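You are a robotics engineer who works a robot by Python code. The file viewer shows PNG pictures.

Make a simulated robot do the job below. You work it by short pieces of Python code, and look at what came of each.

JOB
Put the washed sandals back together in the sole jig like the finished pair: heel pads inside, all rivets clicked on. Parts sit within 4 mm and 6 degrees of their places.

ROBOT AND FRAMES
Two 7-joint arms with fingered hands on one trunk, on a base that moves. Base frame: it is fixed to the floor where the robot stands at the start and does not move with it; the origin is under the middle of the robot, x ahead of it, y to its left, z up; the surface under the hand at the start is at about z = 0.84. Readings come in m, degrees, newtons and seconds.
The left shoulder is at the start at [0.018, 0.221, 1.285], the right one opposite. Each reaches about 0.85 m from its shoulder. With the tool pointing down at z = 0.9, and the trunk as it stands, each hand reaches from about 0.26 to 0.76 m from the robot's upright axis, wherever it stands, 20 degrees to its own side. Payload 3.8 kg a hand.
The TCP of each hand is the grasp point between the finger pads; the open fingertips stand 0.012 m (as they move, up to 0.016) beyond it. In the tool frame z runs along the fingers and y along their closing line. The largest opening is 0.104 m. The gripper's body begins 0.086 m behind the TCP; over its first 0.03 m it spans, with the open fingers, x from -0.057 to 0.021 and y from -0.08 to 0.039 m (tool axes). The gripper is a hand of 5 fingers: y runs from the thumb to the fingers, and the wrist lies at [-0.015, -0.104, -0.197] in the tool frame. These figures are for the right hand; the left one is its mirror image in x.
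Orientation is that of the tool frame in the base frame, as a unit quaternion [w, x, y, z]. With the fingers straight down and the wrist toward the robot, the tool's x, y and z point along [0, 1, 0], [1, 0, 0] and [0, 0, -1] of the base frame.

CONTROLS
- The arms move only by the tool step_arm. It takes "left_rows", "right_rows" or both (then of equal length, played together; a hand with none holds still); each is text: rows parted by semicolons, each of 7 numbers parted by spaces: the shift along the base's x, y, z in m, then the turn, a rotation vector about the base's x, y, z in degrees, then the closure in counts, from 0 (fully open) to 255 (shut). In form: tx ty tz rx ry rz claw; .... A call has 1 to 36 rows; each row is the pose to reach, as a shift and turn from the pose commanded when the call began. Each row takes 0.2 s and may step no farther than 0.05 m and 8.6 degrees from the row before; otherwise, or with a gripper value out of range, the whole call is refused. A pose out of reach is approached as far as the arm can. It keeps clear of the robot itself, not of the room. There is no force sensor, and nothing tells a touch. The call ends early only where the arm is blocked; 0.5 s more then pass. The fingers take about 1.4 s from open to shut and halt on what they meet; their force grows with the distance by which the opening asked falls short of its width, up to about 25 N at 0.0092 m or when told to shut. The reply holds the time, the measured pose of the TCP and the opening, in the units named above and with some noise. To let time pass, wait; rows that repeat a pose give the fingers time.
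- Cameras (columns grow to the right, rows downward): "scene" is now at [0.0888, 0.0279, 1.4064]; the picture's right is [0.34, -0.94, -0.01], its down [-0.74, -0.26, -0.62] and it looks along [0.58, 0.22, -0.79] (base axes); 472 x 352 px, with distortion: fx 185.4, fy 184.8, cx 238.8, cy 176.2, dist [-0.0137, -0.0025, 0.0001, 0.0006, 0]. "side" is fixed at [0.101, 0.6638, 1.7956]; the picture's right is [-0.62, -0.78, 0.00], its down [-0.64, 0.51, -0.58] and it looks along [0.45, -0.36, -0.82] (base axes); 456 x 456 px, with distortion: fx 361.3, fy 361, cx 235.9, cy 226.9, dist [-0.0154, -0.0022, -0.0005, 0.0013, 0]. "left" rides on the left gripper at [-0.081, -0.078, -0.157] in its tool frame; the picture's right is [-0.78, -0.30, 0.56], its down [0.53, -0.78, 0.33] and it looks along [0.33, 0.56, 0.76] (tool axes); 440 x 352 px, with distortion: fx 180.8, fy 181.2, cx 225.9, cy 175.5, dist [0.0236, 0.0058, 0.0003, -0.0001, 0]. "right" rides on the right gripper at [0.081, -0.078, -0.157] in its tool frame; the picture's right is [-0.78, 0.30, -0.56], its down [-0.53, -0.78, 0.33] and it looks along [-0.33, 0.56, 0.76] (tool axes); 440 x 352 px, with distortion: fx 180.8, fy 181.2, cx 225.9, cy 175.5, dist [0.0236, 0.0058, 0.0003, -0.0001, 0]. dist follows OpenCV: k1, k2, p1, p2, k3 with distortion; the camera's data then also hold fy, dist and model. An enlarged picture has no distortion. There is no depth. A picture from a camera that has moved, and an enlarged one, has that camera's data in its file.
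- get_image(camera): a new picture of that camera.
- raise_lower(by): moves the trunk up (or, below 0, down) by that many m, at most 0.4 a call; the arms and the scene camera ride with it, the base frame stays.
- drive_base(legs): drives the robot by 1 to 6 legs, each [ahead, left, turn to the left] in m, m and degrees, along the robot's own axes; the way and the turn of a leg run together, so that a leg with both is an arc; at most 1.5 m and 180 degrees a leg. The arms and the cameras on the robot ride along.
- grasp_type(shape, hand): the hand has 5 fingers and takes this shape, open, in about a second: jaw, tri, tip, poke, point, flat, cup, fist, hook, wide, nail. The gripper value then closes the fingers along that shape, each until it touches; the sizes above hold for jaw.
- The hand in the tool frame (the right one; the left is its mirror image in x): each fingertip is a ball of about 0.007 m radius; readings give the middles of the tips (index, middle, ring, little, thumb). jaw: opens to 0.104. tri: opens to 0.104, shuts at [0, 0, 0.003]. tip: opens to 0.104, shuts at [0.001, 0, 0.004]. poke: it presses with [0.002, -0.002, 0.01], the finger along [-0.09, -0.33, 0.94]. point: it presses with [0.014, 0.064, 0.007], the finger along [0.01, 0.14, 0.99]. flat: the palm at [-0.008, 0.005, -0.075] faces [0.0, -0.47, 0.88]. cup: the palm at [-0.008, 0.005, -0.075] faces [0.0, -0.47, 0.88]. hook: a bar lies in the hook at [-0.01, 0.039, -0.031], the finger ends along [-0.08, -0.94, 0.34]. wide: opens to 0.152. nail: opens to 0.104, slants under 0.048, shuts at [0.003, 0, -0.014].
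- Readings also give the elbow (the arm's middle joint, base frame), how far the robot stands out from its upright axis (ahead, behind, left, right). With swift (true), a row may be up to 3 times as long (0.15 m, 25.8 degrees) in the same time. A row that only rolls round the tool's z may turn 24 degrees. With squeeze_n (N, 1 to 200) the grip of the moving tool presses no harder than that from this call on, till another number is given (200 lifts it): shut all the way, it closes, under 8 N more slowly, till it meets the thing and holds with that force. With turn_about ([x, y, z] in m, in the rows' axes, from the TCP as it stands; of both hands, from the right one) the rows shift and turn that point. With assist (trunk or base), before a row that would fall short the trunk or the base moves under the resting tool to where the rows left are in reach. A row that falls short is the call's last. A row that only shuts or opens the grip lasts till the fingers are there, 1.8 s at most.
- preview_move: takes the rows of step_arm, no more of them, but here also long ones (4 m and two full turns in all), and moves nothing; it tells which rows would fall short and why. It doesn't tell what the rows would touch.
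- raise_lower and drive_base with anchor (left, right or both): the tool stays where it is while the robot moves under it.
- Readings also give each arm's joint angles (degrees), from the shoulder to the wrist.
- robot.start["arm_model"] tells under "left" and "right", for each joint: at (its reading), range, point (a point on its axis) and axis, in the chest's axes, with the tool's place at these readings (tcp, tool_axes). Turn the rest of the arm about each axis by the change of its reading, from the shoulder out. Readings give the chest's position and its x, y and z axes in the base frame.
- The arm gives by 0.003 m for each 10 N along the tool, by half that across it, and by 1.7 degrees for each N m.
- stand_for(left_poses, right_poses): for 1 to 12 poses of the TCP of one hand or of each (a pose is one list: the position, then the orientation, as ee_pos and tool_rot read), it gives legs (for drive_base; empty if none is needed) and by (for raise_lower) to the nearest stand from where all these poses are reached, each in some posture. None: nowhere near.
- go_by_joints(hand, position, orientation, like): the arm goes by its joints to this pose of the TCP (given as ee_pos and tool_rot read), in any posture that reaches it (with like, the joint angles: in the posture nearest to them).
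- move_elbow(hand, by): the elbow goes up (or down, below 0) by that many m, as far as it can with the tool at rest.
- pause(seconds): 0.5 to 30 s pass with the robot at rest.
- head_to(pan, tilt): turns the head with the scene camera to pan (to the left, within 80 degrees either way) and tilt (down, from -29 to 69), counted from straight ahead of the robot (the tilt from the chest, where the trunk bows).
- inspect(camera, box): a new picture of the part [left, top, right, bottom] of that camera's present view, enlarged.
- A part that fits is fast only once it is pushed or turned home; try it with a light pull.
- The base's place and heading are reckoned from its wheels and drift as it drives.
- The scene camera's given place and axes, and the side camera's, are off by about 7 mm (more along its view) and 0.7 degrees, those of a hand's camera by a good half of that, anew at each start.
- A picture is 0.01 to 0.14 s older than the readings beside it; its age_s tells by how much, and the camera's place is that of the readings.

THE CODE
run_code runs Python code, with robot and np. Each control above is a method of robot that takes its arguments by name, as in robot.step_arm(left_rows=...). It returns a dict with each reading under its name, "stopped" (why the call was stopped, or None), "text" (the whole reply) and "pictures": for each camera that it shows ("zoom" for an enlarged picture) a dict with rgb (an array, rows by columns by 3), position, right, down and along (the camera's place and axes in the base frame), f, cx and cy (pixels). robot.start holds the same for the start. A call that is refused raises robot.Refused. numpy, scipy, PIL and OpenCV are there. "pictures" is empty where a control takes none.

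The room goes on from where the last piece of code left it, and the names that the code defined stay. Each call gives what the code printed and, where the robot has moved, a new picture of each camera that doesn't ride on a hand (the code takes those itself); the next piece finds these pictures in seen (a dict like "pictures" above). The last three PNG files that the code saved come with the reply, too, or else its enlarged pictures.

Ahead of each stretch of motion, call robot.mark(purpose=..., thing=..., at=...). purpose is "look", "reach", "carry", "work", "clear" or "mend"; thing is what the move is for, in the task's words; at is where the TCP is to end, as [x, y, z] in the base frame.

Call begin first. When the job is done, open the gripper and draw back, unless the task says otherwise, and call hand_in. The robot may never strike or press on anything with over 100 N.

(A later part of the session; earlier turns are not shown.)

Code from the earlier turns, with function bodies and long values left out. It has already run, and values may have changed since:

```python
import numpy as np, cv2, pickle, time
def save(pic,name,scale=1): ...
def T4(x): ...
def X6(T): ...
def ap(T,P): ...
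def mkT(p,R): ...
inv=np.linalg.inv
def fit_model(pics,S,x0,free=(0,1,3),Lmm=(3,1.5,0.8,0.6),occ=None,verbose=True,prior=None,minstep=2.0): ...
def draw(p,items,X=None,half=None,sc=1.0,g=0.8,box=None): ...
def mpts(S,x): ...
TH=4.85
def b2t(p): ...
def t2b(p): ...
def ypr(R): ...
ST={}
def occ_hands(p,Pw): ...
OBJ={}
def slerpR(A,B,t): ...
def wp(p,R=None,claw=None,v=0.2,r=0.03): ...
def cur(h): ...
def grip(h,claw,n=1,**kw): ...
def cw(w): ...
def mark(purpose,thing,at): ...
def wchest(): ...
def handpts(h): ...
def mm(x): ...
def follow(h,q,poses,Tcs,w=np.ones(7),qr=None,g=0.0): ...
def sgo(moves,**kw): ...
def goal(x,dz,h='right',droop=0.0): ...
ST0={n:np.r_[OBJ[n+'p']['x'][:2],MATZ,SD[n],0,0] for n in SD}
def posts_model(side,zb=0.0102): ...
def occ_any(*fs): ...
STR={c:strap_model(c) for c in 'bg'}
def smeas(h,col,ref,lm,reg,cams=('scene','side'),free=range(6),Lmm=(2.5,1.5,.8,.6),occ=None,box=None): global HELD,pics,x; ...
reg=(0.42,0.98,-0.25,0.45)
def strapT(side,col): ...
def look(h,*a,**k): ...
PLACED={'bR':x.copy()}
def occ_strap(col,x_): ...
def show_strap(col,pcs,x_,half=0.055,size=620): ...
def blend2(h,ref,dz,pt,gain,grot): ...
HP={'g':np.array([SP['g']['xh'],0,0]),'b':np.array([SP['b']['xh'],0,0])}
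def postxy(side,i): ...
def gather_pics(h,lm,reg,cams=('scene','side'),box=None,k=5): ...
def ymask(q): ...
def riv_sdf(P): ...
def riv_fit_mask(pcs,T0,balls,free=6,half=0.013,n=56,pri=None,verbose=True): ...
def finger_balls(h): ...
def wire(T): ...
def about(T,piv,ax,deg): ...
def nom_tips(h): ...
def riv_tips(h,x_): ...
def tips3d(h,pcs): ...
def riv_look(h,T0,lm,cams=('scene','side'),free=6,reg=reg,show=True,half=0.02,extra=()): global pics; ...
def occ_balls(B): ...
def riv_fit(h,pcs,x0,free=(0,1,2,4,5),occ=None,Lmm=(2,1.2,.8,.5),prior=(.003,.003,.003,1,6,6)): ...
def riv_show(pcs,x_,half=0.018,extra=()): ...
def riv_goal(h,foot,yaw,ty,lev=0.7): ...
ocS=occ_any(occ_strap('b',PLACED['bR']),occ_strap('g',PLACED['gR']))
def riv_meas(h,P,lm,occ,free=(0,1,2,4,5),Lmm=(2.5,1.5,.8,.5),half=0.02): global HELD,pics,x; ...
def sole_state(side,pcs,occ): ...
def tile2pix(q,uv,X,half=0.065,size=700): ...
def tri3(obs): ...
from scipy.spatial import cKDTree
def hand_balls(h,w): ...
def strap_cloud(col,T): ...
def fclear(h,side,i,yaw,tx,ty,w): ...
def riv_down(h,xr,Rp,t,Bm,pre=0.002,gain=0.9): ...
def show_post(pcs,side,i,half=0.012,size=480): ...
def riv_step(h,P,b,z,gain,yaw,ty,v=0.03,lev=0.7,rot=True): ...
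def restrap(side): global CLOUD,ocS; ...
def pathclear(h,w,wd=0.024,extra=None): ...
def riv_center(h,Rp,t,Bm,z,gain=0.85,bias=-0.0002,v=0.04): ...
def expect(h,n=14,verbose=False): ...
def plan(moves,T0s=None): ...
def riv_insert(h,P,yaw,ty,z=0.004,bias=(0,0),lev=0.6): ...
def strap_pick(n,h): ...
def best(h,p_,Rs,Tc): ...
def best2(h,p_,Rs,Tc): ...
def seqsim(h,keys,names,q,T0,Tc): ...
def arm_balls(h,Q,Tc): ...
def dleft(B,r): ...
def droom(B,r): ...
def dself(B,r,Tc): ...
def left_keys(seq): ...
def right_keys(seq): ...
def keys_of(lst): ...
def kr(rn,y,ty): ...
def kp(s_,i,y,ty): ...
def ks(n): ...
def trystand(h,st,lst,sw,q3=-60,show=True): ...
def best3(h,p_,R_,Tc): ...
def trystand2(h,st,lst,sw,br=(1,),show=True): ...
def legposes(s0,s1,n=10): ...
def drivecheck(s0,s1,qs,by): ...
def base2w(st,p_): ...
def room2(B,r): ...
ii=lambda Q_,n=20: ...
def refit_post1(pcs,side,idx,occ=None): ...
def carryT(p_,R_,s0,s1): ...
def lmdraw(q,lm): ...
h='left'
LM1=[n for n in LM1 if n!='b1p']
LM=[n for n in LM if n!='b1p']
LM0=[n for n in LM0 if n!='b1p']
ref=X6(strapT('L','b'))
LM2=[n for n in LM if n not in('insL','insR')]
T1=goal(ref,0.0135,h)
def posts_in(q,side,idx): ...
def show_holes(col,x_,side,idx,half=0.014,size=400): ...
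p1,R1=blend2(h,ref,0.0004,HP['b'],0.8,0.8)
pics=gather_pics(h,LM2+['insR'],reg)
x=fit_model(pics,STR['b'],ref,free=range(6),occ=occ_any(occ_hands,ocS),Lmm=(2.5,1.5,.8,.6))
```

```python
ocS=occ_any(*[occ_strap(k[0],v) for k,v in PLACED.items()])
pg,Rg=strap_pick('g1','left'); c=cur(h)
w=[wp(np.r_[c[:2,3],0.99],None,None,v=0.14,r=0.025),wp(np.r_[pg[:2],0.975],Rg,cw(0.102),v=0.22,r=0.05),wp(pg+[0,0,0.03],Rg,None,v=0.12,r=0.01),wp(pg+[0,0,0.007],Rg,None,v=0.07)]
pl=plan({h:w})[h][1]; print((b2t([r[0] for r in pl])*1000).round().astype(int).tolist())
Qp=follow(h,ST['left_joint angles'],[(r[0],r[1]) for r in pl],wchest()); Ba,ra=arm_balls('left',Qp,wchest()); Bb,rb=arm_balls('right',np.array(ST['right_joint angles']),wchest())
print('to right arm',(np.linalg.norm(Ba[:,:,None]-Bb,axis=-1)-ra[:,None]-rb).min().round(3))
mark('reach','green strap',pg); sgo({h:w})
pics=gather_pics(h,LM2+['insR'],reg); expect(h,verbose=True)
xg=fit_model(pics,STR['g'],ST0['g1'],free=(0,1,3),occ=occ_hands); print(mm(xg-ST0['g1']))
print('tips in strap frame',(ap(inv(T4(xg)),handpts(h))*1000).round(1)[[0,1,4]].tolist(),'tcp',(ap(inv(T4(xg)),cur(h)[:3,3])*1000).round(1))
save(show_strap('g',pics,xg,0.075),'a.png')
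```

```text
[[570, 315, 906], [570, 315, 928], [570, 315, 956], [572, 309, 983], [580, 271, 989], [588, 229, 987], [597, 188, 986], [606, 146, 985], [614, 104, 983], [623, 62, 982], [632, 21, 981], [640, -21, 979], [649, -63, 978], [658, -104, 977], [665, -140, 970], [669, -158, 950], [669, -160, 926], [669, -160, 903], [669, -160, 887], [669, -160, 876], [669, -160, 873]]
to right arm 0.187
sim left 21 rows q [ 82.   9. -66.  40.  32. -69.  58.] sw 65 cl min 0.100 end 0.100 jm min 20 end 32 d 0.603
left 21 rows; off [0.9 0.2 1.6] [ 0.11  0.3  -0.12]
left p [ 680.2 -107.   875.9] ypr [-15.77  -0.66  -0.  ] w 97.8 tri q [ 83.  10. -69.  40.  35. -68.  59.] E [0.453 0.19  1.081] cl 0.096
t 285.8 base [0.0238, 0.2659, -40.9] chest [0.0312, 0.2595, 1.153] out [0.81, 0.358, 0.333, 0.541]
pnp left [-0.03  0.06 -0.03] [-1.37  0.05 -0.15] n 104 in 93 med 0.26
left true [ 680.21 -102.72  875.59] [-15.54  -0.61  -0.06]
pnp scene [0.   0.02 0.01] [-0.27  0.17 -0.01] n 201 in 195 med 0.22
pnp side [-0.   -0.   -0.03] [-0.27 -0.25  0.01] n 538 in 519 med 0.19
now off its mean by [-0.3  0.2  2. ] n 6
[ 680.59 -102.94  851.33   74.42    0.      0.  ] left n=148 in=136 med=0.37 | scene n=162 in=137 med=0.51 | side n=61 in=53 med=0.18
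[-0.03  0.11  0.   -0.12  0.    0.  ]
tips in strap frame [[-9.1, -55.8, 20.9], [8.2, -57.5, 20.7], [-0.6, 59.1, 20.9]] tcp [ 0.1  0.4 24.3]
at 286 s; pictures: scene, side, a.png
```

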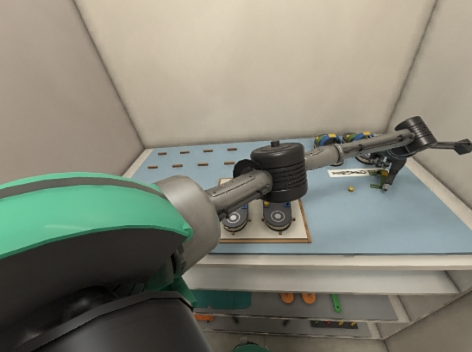

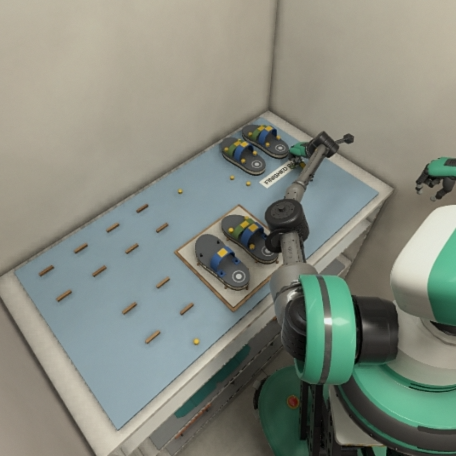

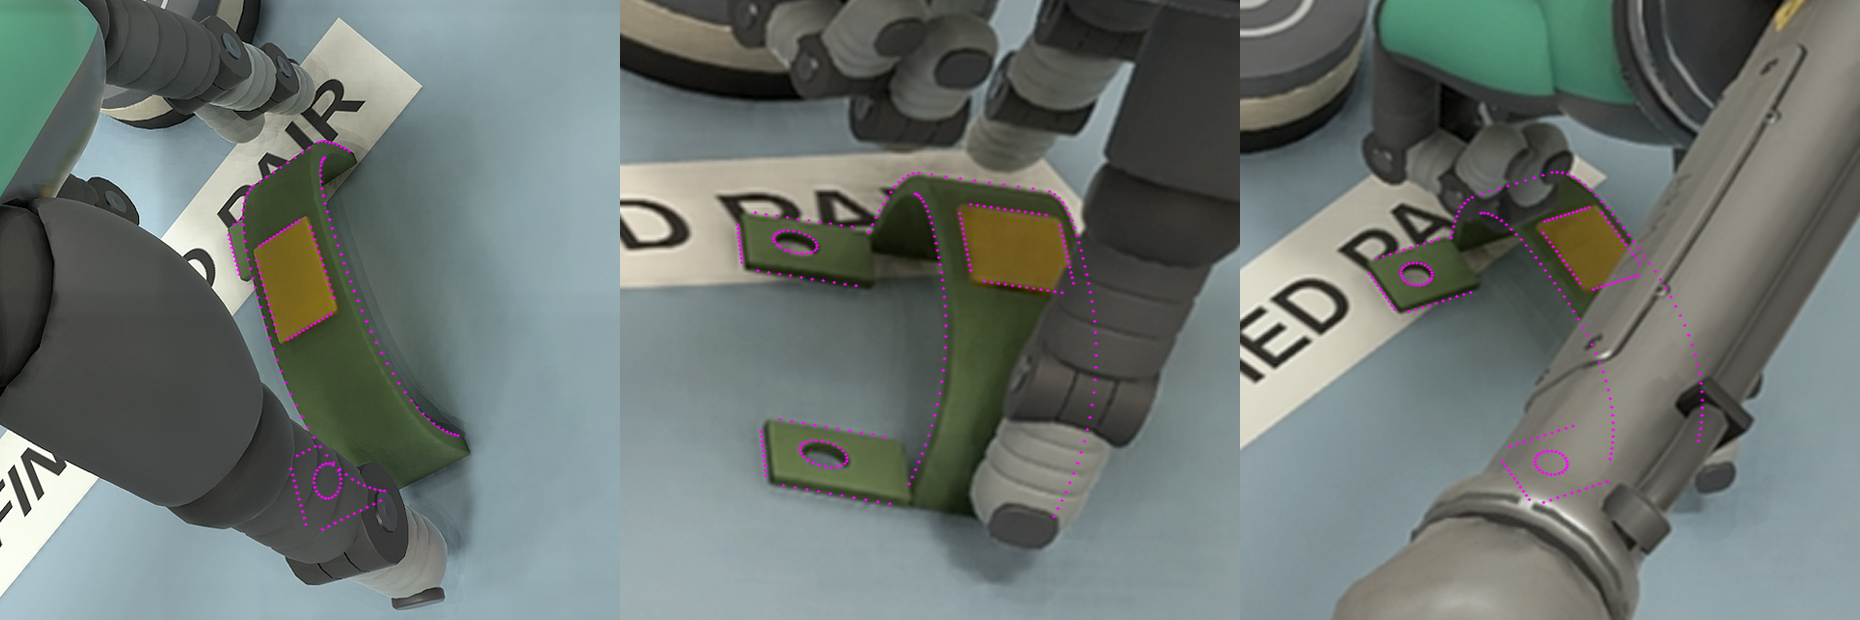

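```python
ST0['g1']=xg; pg,Rg=strap_pick('g1','left')
sgo({h:[wp(pg+[0,0,-0.0006],Rg,None,v=0.04)]})
LM2=[n for n in LM2 if n!='g1p']; LM=[n for n in LM if n!='g1p']; LM0=[n for n in LM0 if n!='g1p']; LM1=[n for n in LM1 if n!='g1p']
pics=[look(h,LM2+['g1p'],box=[60,20,410,340],k=5)]
tc=ap(inv(T4(xg)),cur(h)[:3,3]); print('tcp',(tc*1000).round(1))
assert abs(tc[0])<0.002 and tc[2]<0.0168
grip(h,255,squeeze_n=12)
HELD=inv(cur(h))@T4(xg); ref=X6(strapT('L','g'))
a=smeas(h,'g',xg,LM2+['insR'],reg)
```

```text
sim left 3 rows q [ 82.   9. -70.  40.  35. -67.  60.] sw 70 cl min 0.100 end 0.101 jm min 32 end 32 d 0.603
left 3 rows; off [-1.  -1.  -0.7] [0.07 0.31 0.08]
left p [ 679.6 -108.2  865.1] ypr [-15.73  -0.63   0.05] w 97.8 tri q [ 82.   9. -70.  39.  35. -67.  59.] E [0.452 0.193 1.078] cl 0.097
t 286.7 base [0.0238, 0.2659, -40.9] chest [0.0313, 0.2597, 1.153] out [0.81, 0.358, 0.333, 0.541]
pnp left [-0.03  0.02 -0.01] [-0.87  1.46  0.8 ] n 106 in 96 med 0.35
left true [ 680.23 -102.4   865.86] [-15.5   -0.6    0.03]
tcp [ 0.4  0.5 14.5]
left w 85.1 [[-9.1, 54.1, 5.3], [8.1, 47.1, 4.2], [24.8, -6.6, -55.9], [36.5, -8.4, -63.2], [-0.7, -45.2, 3.8]]
pnp left [-0.04  0.01 -0.03] [-0.65 -0.14  0.12] n 66 in 56 med 0.27
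left true [ 680.23 -102.79  866.18] [-15.43  -0.66   0.04]
pnp scene [-0.   -0.    0.04] [-0.05 -0.08 -0.15] n 173 in 164 med 0.19
pnp side [-0.   -0.01 -0.03] [-0.31 -0.26  0.02] n 536 in 518 med 0.20
[ 681.38 -103.06  850.85   75.37   -0.07    0.01] left n=137 in=73 med=0.53 | scene n=111 in=106 med=0.23 | side n=52 in=37 med=0.60
in hand change [ 1.54 -0.18  0.19  0.92 -0.07  0.01]
rel [ 0.1  -0.79 -0.48  0.95 -0.07  0.01]
holes off [[-0.46, -0.4, -0.53], [0.65, -0.39, -0.45]]
tips in strap frame [[-9.9, -52.9, 10.6], [7.4, -46.1, 11.6], [-0.1, 46.3, 11.1]]
at 288 s; pictures: scene, side, a.png
```

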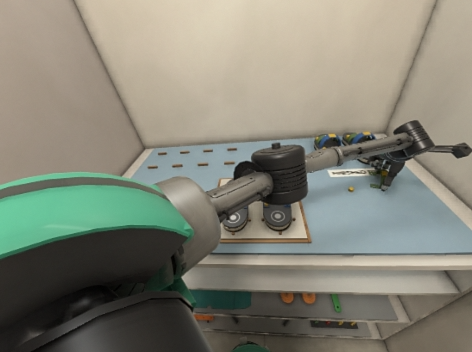

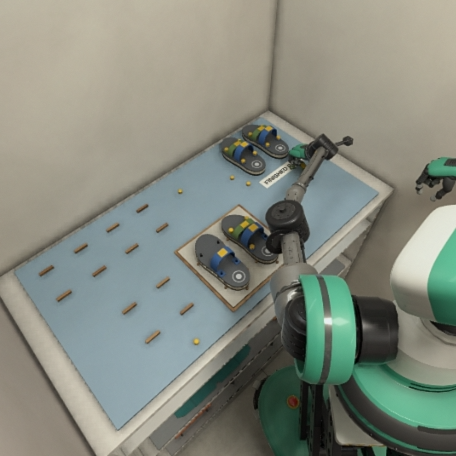

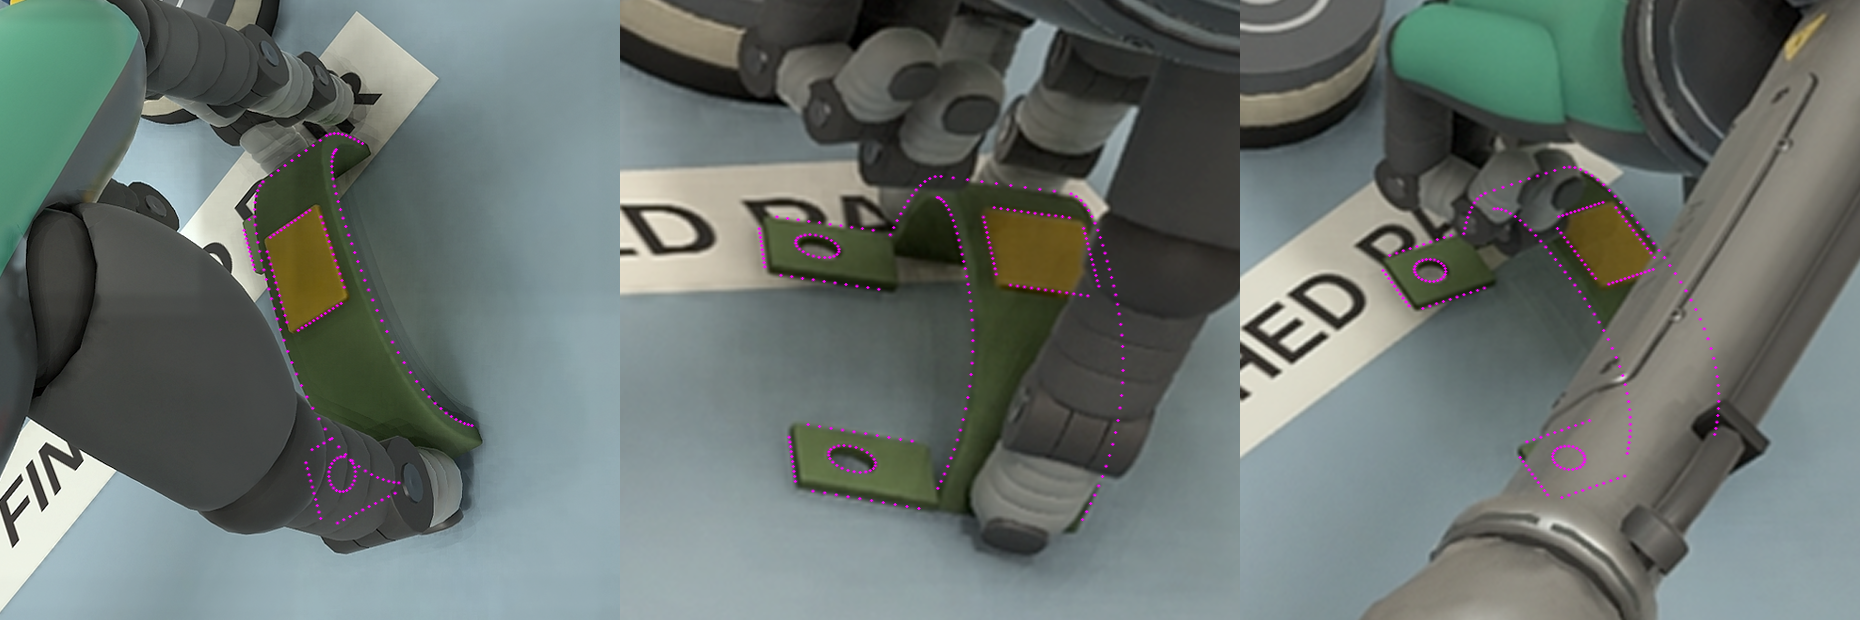

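```python
c=cur(h); mark('carry','green strap',goal(ref,0,h)[:3,3])
sgo({h:[wp(c[:3,3]+[0,0,0.03],None,None,v=0.06)]})
print((np.array(ST['left_fingertips'])*1000).round(1).tolist())
a=smeas(h,'g',xg,LM2+['insR'],reg)
```

```text
sim left 5 rows q [ 85.  10. -69.  42.  36. -71.  59.] sw 69 cl min 0.100 end 0.100 jm min 32 end 33 d 0.600
left 5 rows; off [0.9 1.7 0.2] [ 0.03 -0.45  0.06]
left p [ 680.3 -105.4  896.3] ypr [-15.64  -1.11   0.21] w 82.0 tri q [ 84.  11. -68.  42.  35. -71.  58.] E [0.46  0.196 1.088] cl 0.097
t 289.5 base [0.0238, 0.2659, -40.9] chest [0.0313, 0.2595, 1.153] out [0.807, 0.358, 0.333, 0.541]
[[-9.2, 48.5, 6.5], [8.1, 47.1, 4.2], [24.7, -4.8, -65.1], [37.3, -5.9, -71.5], [-0.6, -42.8, 2.8]]
pnp left [-0.01  0.04 -0.01] [-0.38 -0.45 -0.25] n 64 in 63 med 0.17
left true [ 681.4  -101.55  895.98] [-15.42  -1.08   0.17]
pnp scene [ 0.01  0.   -0.04] [-0.25  0.1  -0.25] n 222 in 209 med 0.26
pnp side [-0.01 -0.   -0.03] [-0.22 -0.27  0.07] n 521 in 502 med 0.19
[ 684.3  -101.89  880.57   75.19   -0.04   -1.82] left n=134 in=110 med=0.24 | scene n=135 in=128 med=0.14 | side n=55 in=42 med=0.21
in hand change [ 0.35 -1.59 -0.1  -0.22  0.46 -1.7 ]
rel [ 2.01 -3.29 29.24  0.76 -0.04 -1.82]
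holes off [[1.55, -2.97, 29.98], [2.44, -2.97, 30.03]]
tips in strap frame [[-9.8, -45.6, 10.1], [7.6, -44.4, 11.9], [-0.2, 45.6, 11.8]]
at 290 s; pictures: scene, side, a.png
```

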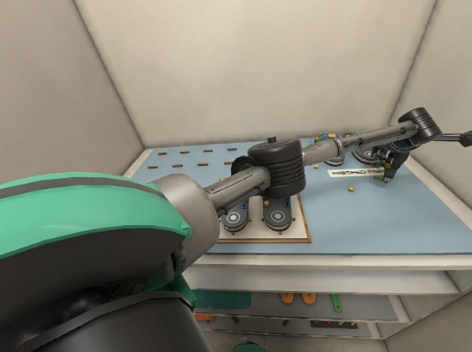

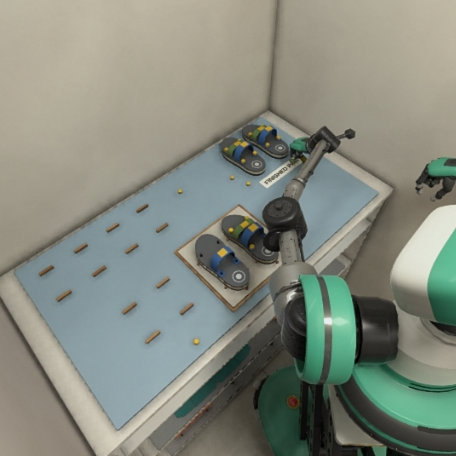

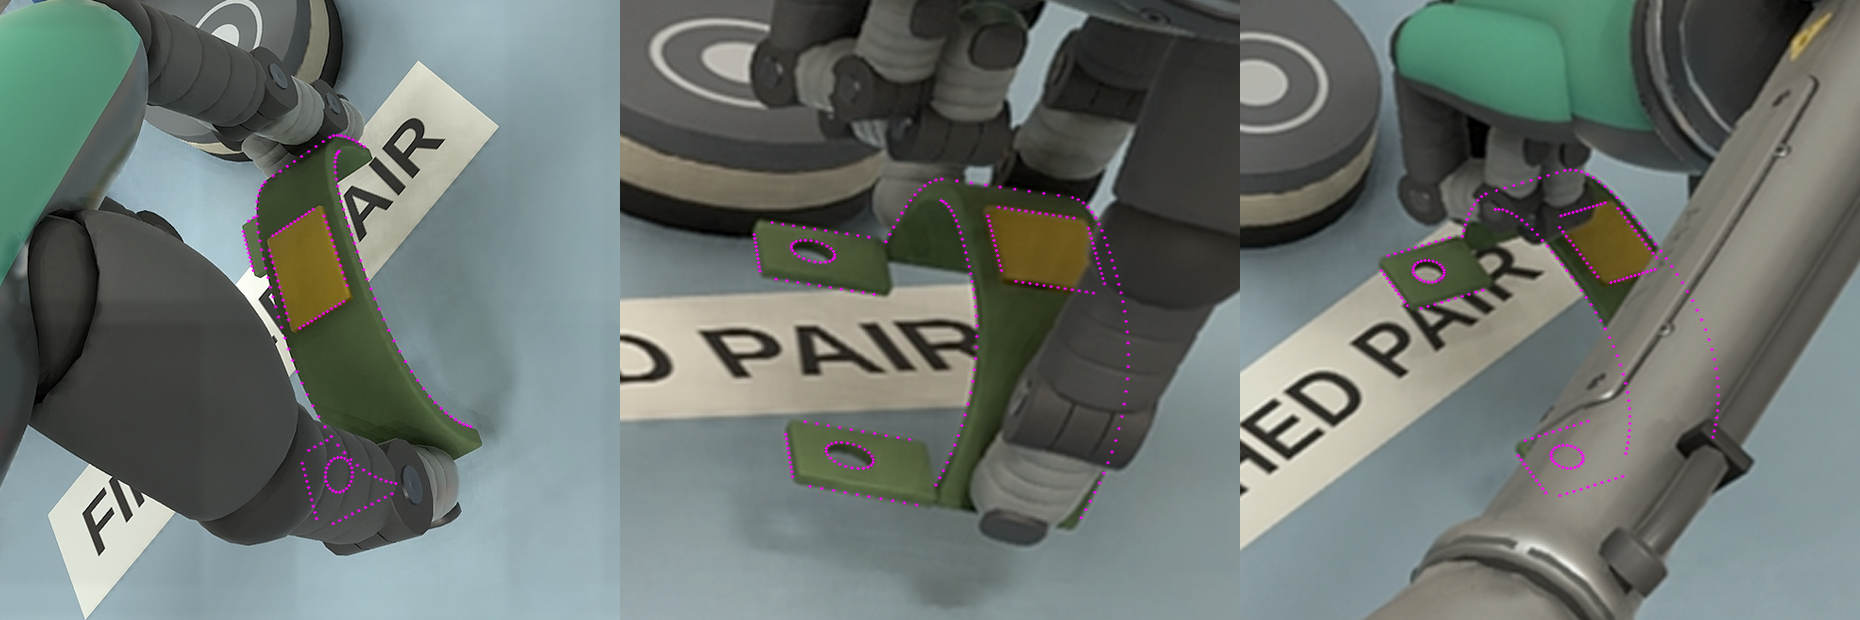

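```python
c=cur(h); T1=goal(ref,0.018,h); p1,R1=T1[:3,3],T1[:3,:3]
w=[wp(np.r_[(c[:3,3]+t2b([0,0.02,0]))[:2],0.98],slerpR(c[:3,:3],R1,0.1),None,v=0.15,r=0.05),wp(np.r_[(p1+t2b([0.012,0,0]))[:2],0.98],R1,None,v=0.22,r=0.025),wp(p1+t2b([0.002,0,0.014]),R1,None,v=0.1,r=0.008),wp(p1,R1,None,v=0.06)]
pl=plan({h:w})[h][1]; print((b2t([r[0] for r in pl])*1000).round().astype(int).tolist(),ypr(R1)-[TH,0,0])
Kc=cKDTree(np.vstack([strap_cloud(k[0],T4(v)) for k,v in PLACED.items()])); print([round(float(Kc.query(strap_cloud('g',mkT(r[0],r[1])@HELD)[::7])[0].min()*1000)) for r in pl])
sgo({h:w})
a=smeas(h,'g',ref,LM2+['insR'],reg,occ=occ_any(occ_hands,ocS)); expect(h,verbose=True)
save(show_holes('g',x,'L',(2,3)),'b.png')
```

```text
[[669, -159, 901], [670, -153, 924], [670, -144, 952], [668, -121, 974], [664, -82, 980], [659, -40, 980], [654, 1, 980], [649, 43, 980], [644, 85, 980], [640, 127, 980], [635, 169, 980], [630, 210, 980], [625, 252, 980], [620, 294, 980], [615, 314, 965], [611, 315, 946], [607, 315, 930], [606, 315, 920], [606, 315, 918]] [-90.229   -1.0639  -1.645 ]
[283, 278, 272, 252, 214, 173, 134, 99, 70, 45, 38, 50, 41, 38, 33, 21, 14, 12, 12]
sim left 19 rows q [ 64. 113. -71. 113. 132. -50. -61.] sw 102 cl min 0.102 end 0.134 jm min 30 end 31 d 0.392
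left 19 rows; off [ 0.7 -0.9 -1.1] [ 0.1   0.11 -0.07]
left p [578.2 360.4 917.5] ypr [-85.67  -0.93  -1.72] w 80.9 tri q [ 67. 112. -74. 113. 130. -51. -60.] E [0.39  0.627 1.199] cl 0.137
t 293.6 base [0.0238, 0.2659, -40.9] chest [0.0312, 0.2599, 1.1534] out [0.553, 0.358, 0.582, 0.541]
pnp left [ 0.03 -0.07 -0.08] [-0.81  0.12 -0.69] n 474 in 454 med 0.25
left true [577.31 364.4  916.95] [-85.38  -1.01  -1.72]
pnp scene [-0.   -0.   -0.02] [-0.24  0.04  0.27] n 583 in 564 med 0.23
pnp side [-0.01 -0.   -0.03] [-0.29 -0.18  0.17] n 562 in 546 med 0.20
[577.05 360.59 902.02   4.92  -0.05   2.87] left n=133 in=122 med=0.15 | scene n=130 in=113 med=0.24 | side n=87 in=83 med=0.25
in hand change [-0.52 -0.91  0.49 -0.29 -0.1   2.8 ]
rel [-0.17 -1.29 17.38 -0.29 -0.05  2.87]
holes off [[-0.03, -1.42, 16.15], [-0.37, -1.42, 16.21]]
tips in strap frame [[-8.3, -45.5, 10.5], [7.8, -45.4, 11.2], [1.1, 46.3, 10.3]]
now off its mean by [ 0.3 -0.3 -0.9] n 9
at 294 s; pictures: scene, side, a.png, b.png
```

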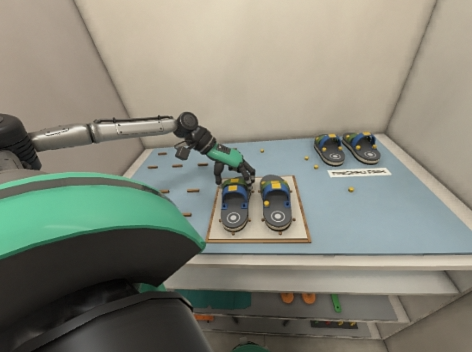

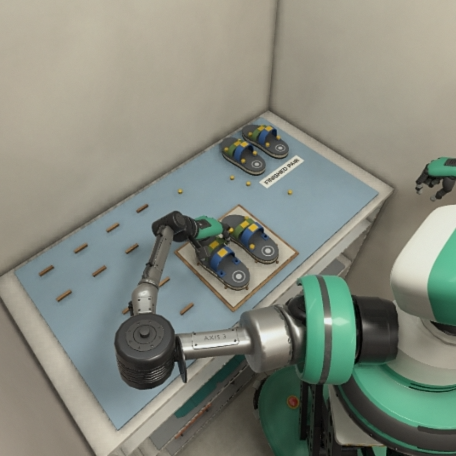

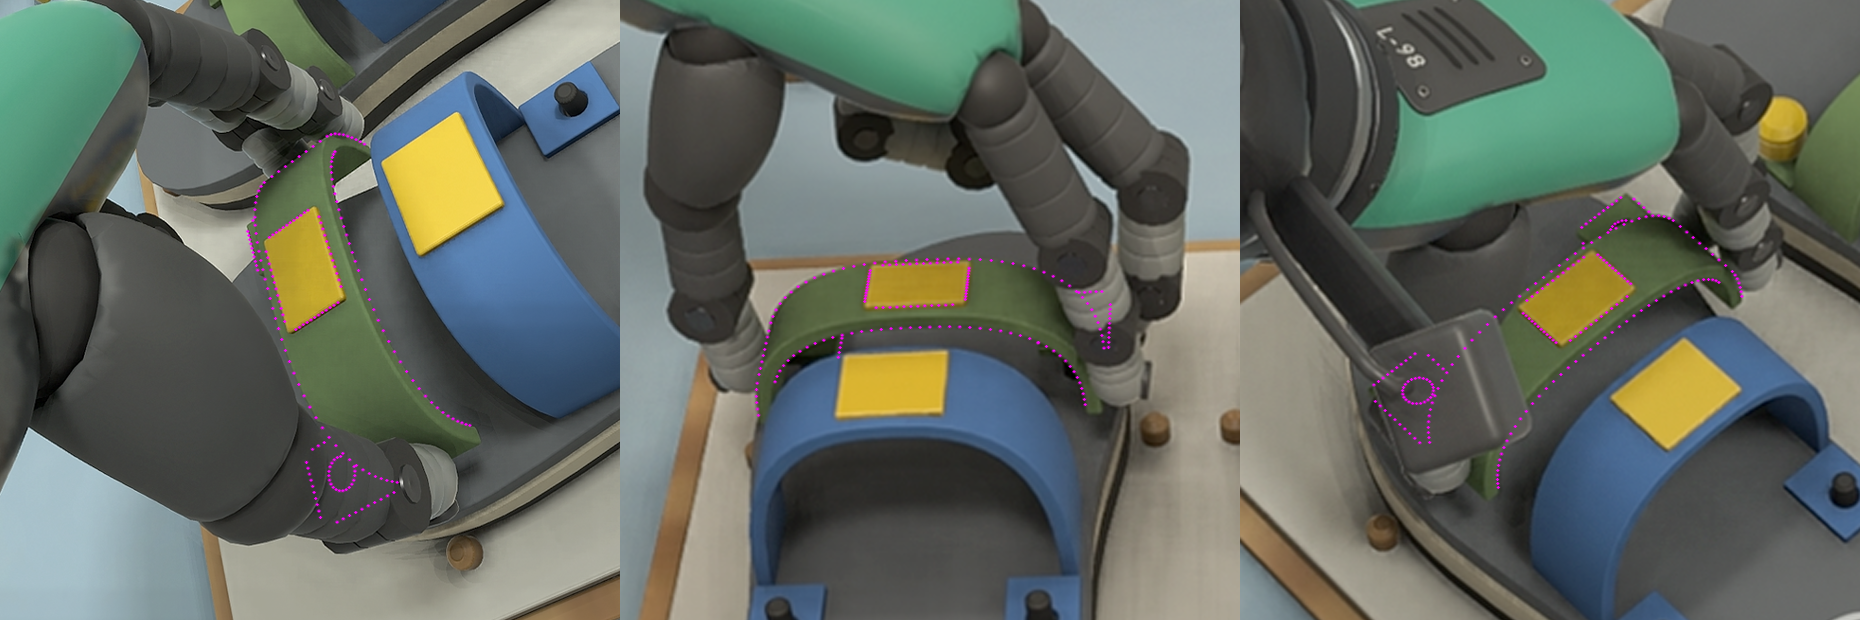

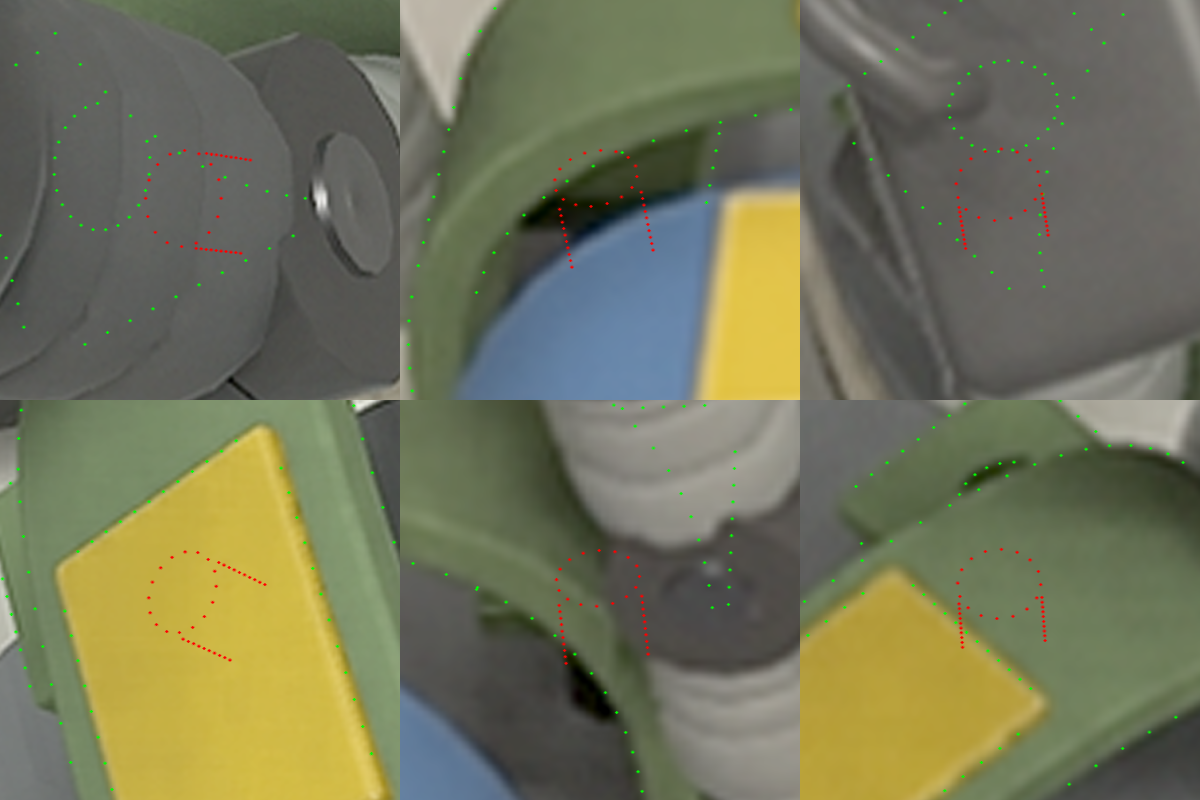

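```python
p1,R1=blend2(h,ref,0.0135,HP['g'],1.0,0.85)
sgo({h:[wp(p1,R1,None,v=0.02)]})
a=smeas(h,'g',ref,LM2+['insR'],reg,occ=occ_any(occ_hands,ocS)); expect(h,verbose=True)
```

```text
sim left 3 rows q [ 67. 114. -75. 115. 129. -48. -60.] sw 101 cl min 0.130 end 0.130 jm min 29 end 29 d 0.384
left 3 rows; off [ 1.3  0.2 -1.8] [ 0.14  0.   -0.06]
left p [578.9 361.9 912.1] ypr [-85.5   -0.73   0.73] w 80.9 tri q [ 67. 114. -74. 115. 129. -48. -60.] E [0.388 0.631 1.202] cl 0.134
t 294.7 base [0.0238, 0.2659, -40.9] chest [0.0312, 0.2599, 1.1534] out [0.553, 0.358, 0.576, 0.541]
pnp left [ 0.08 -0.1   0.05] [-1.21 -0.34 -0.29] n 477 in 441 med 0.28
left true [577.67 365.18 912.05] [-85.34  -0.83   0.82]
pnp scene [-0.   -0.   -0.02] [-0.28  0.05  0.3 ] n 583 in 564 med 0.22
pnp side [-0.01 -0.   -0.03] [-0.31 -0.17  0.16] n 568 in 552 med 0.20
[578.   361.45 897.08   5.09   0.07   0.39] left n=132 in=123 med=0.15 | scene n=122 in=91 med=0.56 | side n=82 in=81 med=0.35
in hand change [-0.07 -0.02 -0.02  0.11 -0.05  0.06]
rel [ 0.86 -0.53 12.44 -0.12  0.07  0.39]
holes off [[0.93, -0.58, 12.32], [0.79, -0.58, 12.23]]
tips in strap frame [[-8.4, -45.5, 10.5], [7.8, -45.4, 11.2], [0.1, 45.7, 10.3]]
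now off its mean by [ 0.9 -0.4 -1. ] n 10
at 295 s; pictures: scene, side, a.png
```

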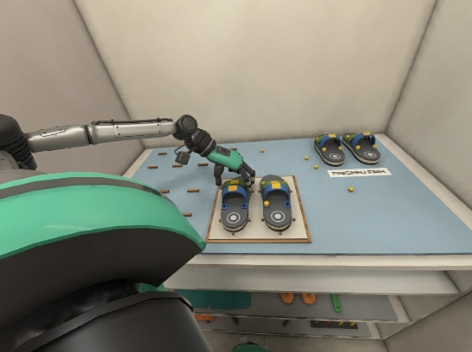

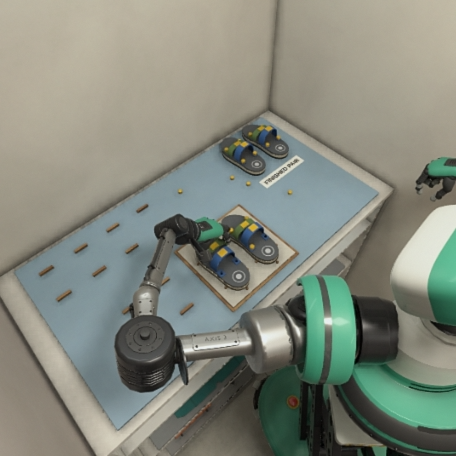

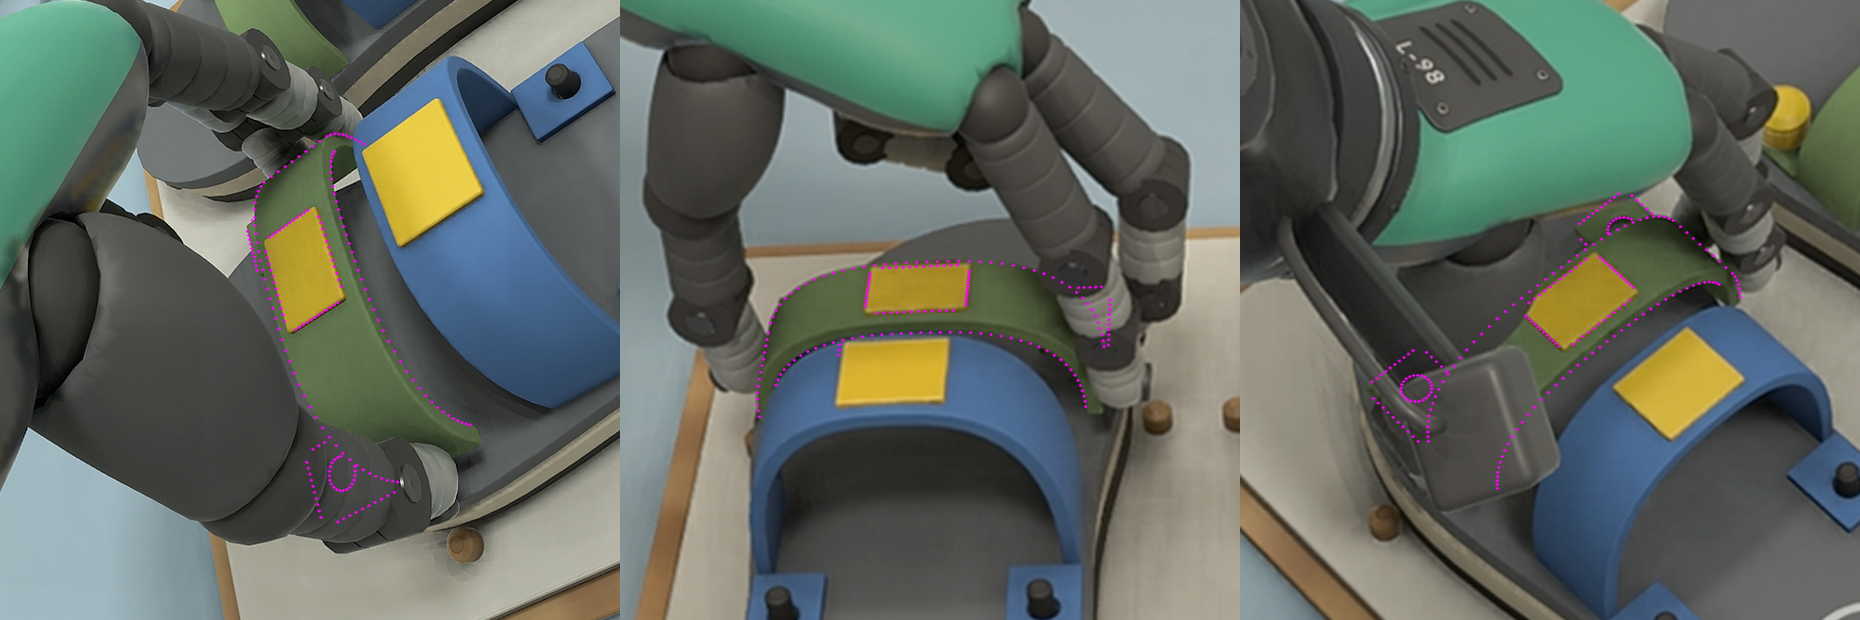

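```python
p1,R1=blend2(h,ref,0.0122,HP['g'],1.0,0.8); p1=p1-np.array([0.0004,-0.00025,-0.0007])
sgo({h:[wp(p1,R1,None,v=0.012,r=0.0005),wp(p1-[0,0,0.0055],R1,None,v=0.012)]})
a=smeas(h,'g',ref,LM2+['insR'],reg,occ=occ_any(occ_hands,ocS)); expect(h,verbose=True)
```

```text
sim left 5 rows q [ 67. 114. -75. 115. 129. -47. -61.] sw 101 cl min 0.130 end 0.130 jm min 29 end 29 d 0.383
left 5 rows; off [-1.3 -0.2 -0.4] [-0.02  0.26 -0.13]
left p [576.2 362.4 906.6] ypr [-85.53  -0.79   0.78] w 82.2 tri q [ 67. 114. -75. 115. 129. -47. -61.] E [0.386 0.63  1.202] cl 0.134
t 296.0 base [0.0239, 0.2659, -40.9] chest [0.0312, 0.2599, 1.1534] out [0.553, 0.358, 0.576, 0.541]
pnp left [ 0.03 -0.05  0.03] [-0.12  0.22  0.  ] n 469 in 436 med 0.28
left true [575.98 366.45 906.73] [-85.33  -0.82   0.83]
pnp scene [-0.   -0.   -0.02] [-0.31 -0.02  0.29] n 578 in 559 med 0.23
pnp side [-0.01 -0.   -0.03] [-0.3  -0.18  0.17] n 568 in 550 med 0.21
[576.08 362.65 891.74   5.28  -0.08   0.88] left n=126 in=123 med=0.12 | scene n=90 in=77 med=0.34 | side n=80 in=74 med=0.25
in hand change [-0.24 -0.05 -0.02  0.19 -0.15  0.5 ]
rel [-0.95  0.85  7.1   0.07 -0.08  0.88]
holes off [[-0.99, 0.88, 6.69], [-0.91, 0.88, 6.78]]
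tips in strap frame [[-8.4, -45.4, 10.3], [7.8, -45.4, 11.2], [0.4, 45.7, 10.5]]
now off its mean by [-0.2  0.5 -0.2] n 11
at 296 s; pictures: scene, side, a.png
```

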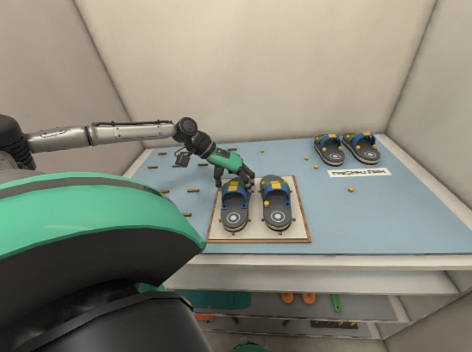

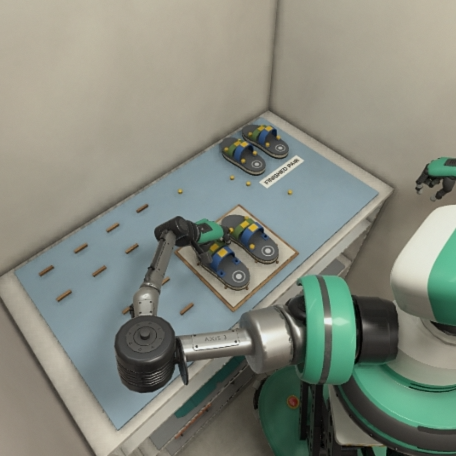

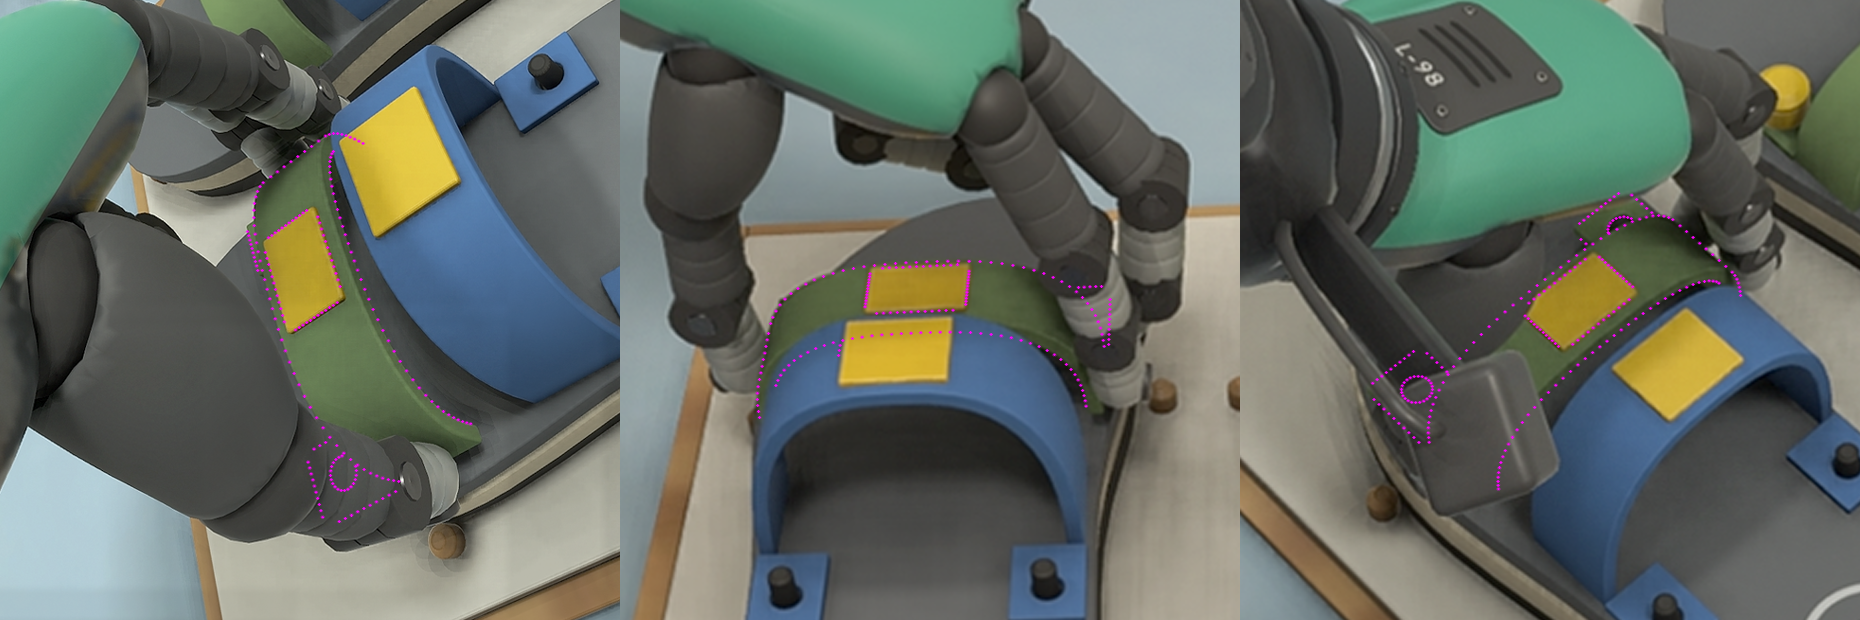

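```python
p1,R1=blend2(h,ref,0.0006,HP['g'],0.7,0.8)
sgo({h:[wp(p1,R1,None,v=0.018)]})
a=smeas(h,'g',ref,LM2+['insR'],reg,occ=occ_any(occ_hands,ocS))
assert a[:,2].max()<0.0025
mark('clear','green strap',p1+[0,0,0.07])
grip(h,cw(0.098))
pics=gather_pics(h,LM2+['insR'],reg)
x=fit_model(pics,STR['g'],ref,free=range(6),occ=occ_any(occ_hands,ocS),Lmm=(2.5,1.5,.8,.6)); print('rel',mm(X6(inv(T4(ref))@T4(x)))); PLACED['gL']=x
print('tips in strap frame',(ap(inv(T4(x)),handpts(h))*1000).round(1)[[0,1,4]].tolist())
save(show_strap('g',pics,x,0.075),'a.png')
```

```text
sim left 4 rows q [ 67. 114. -76. 115. 128. -46. -61.] sw 102 cl min 0.131 end 0.131 jm min 29 end 29 d 0.383
left 4 rows; off [ 0.  -0.2  1. ] [-0.02 -0.18  0.04]
left p [576.7 361.6 901.2] ypr [-85.56  -0.75   1.67] w 82.0 tri q [ 67. 114. -76. 116. 128. -46. -61.] E [0.386 0.63  1.202] cl 0.133
t 297.1 base [0.0238, 0.2659, -40.9] chest [0.0313, 0.26, 1.1534] out [0.553, 0.358, 0.574, 0.541]
pnp left [-0.   -0.05  0.06] [-0.56  1.24 -0.78] n 466 in 438 med 0.27
left true [576.14 366.82 900.5 ] [-85.37  -0.75   1.74]
pnp scene [-0.   -0.   -0.02] [-0.2   0.02  0.28] n 577 in 558 med 0.23
pnp side [-0.01 -0.   -0.03] [-0.3  -0.18  0.16] n 571 in 552 med 0.21
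[576.53 362.84 885.51   5.    -0.03  -0.22] left n=109 in=106 med=0.11 | scene n=65 in=51 med=0.40 | side n=66 in=55 med=0.35
in hand change [ 0.03 -0.22  0.01 -0.25 -0.02 -0.19]
rel [-0.48  1.    0.87 -0.21 -0.03 -0.22]
holes off [[-0.36, 0.91, 0.94], [-0.61, 0.91, 0.98]]
tips in strap frame [[-9.3, -44.8, 10.3], [8.0, -45.1, 11.1], [0.2, 45.9, 10.5]]
left w 94.3 [[-8.1, 56.4, 3.8], [8.7, 56.0, 3.9], [24.9, -7.4, -57.9], [36.9, -7.7, -62.4], [-0.6, -56.2, 2.1]]
pnp left [-0.01 -0.08  0.09] [-0.74  1.3  -0.81] n 463 in 434 med 0.29
left true [576.08 366.66 900.26] [-85.35  -0.74   1.81]
pnp scene [ 0.    0.   -0.02] [-0.28  0.01  0.24] n 584 in 563 med 0.23
pnp side [-0.01 -0.   -0.03] [-0.31 -0.16  0.18] n 565 in 547 med 0.20
[576.58 362.86 885.3    4.97  -0.13   0.1 ] left n=114 in=108 med=0.13 | scene n=83 in=63 med=0.39 | side n=76 in=61 med=0.36
rel [-0.43  1.01  0.66 -0.24 -0.13  0.1 ]
tips in strap frame [[-8.5, -52.6, 11.5], [8.3, -52.3, 12.0], [-0.4, 60.0, 12.3]]
at 299 s; pictures: scene, side, a.png
```

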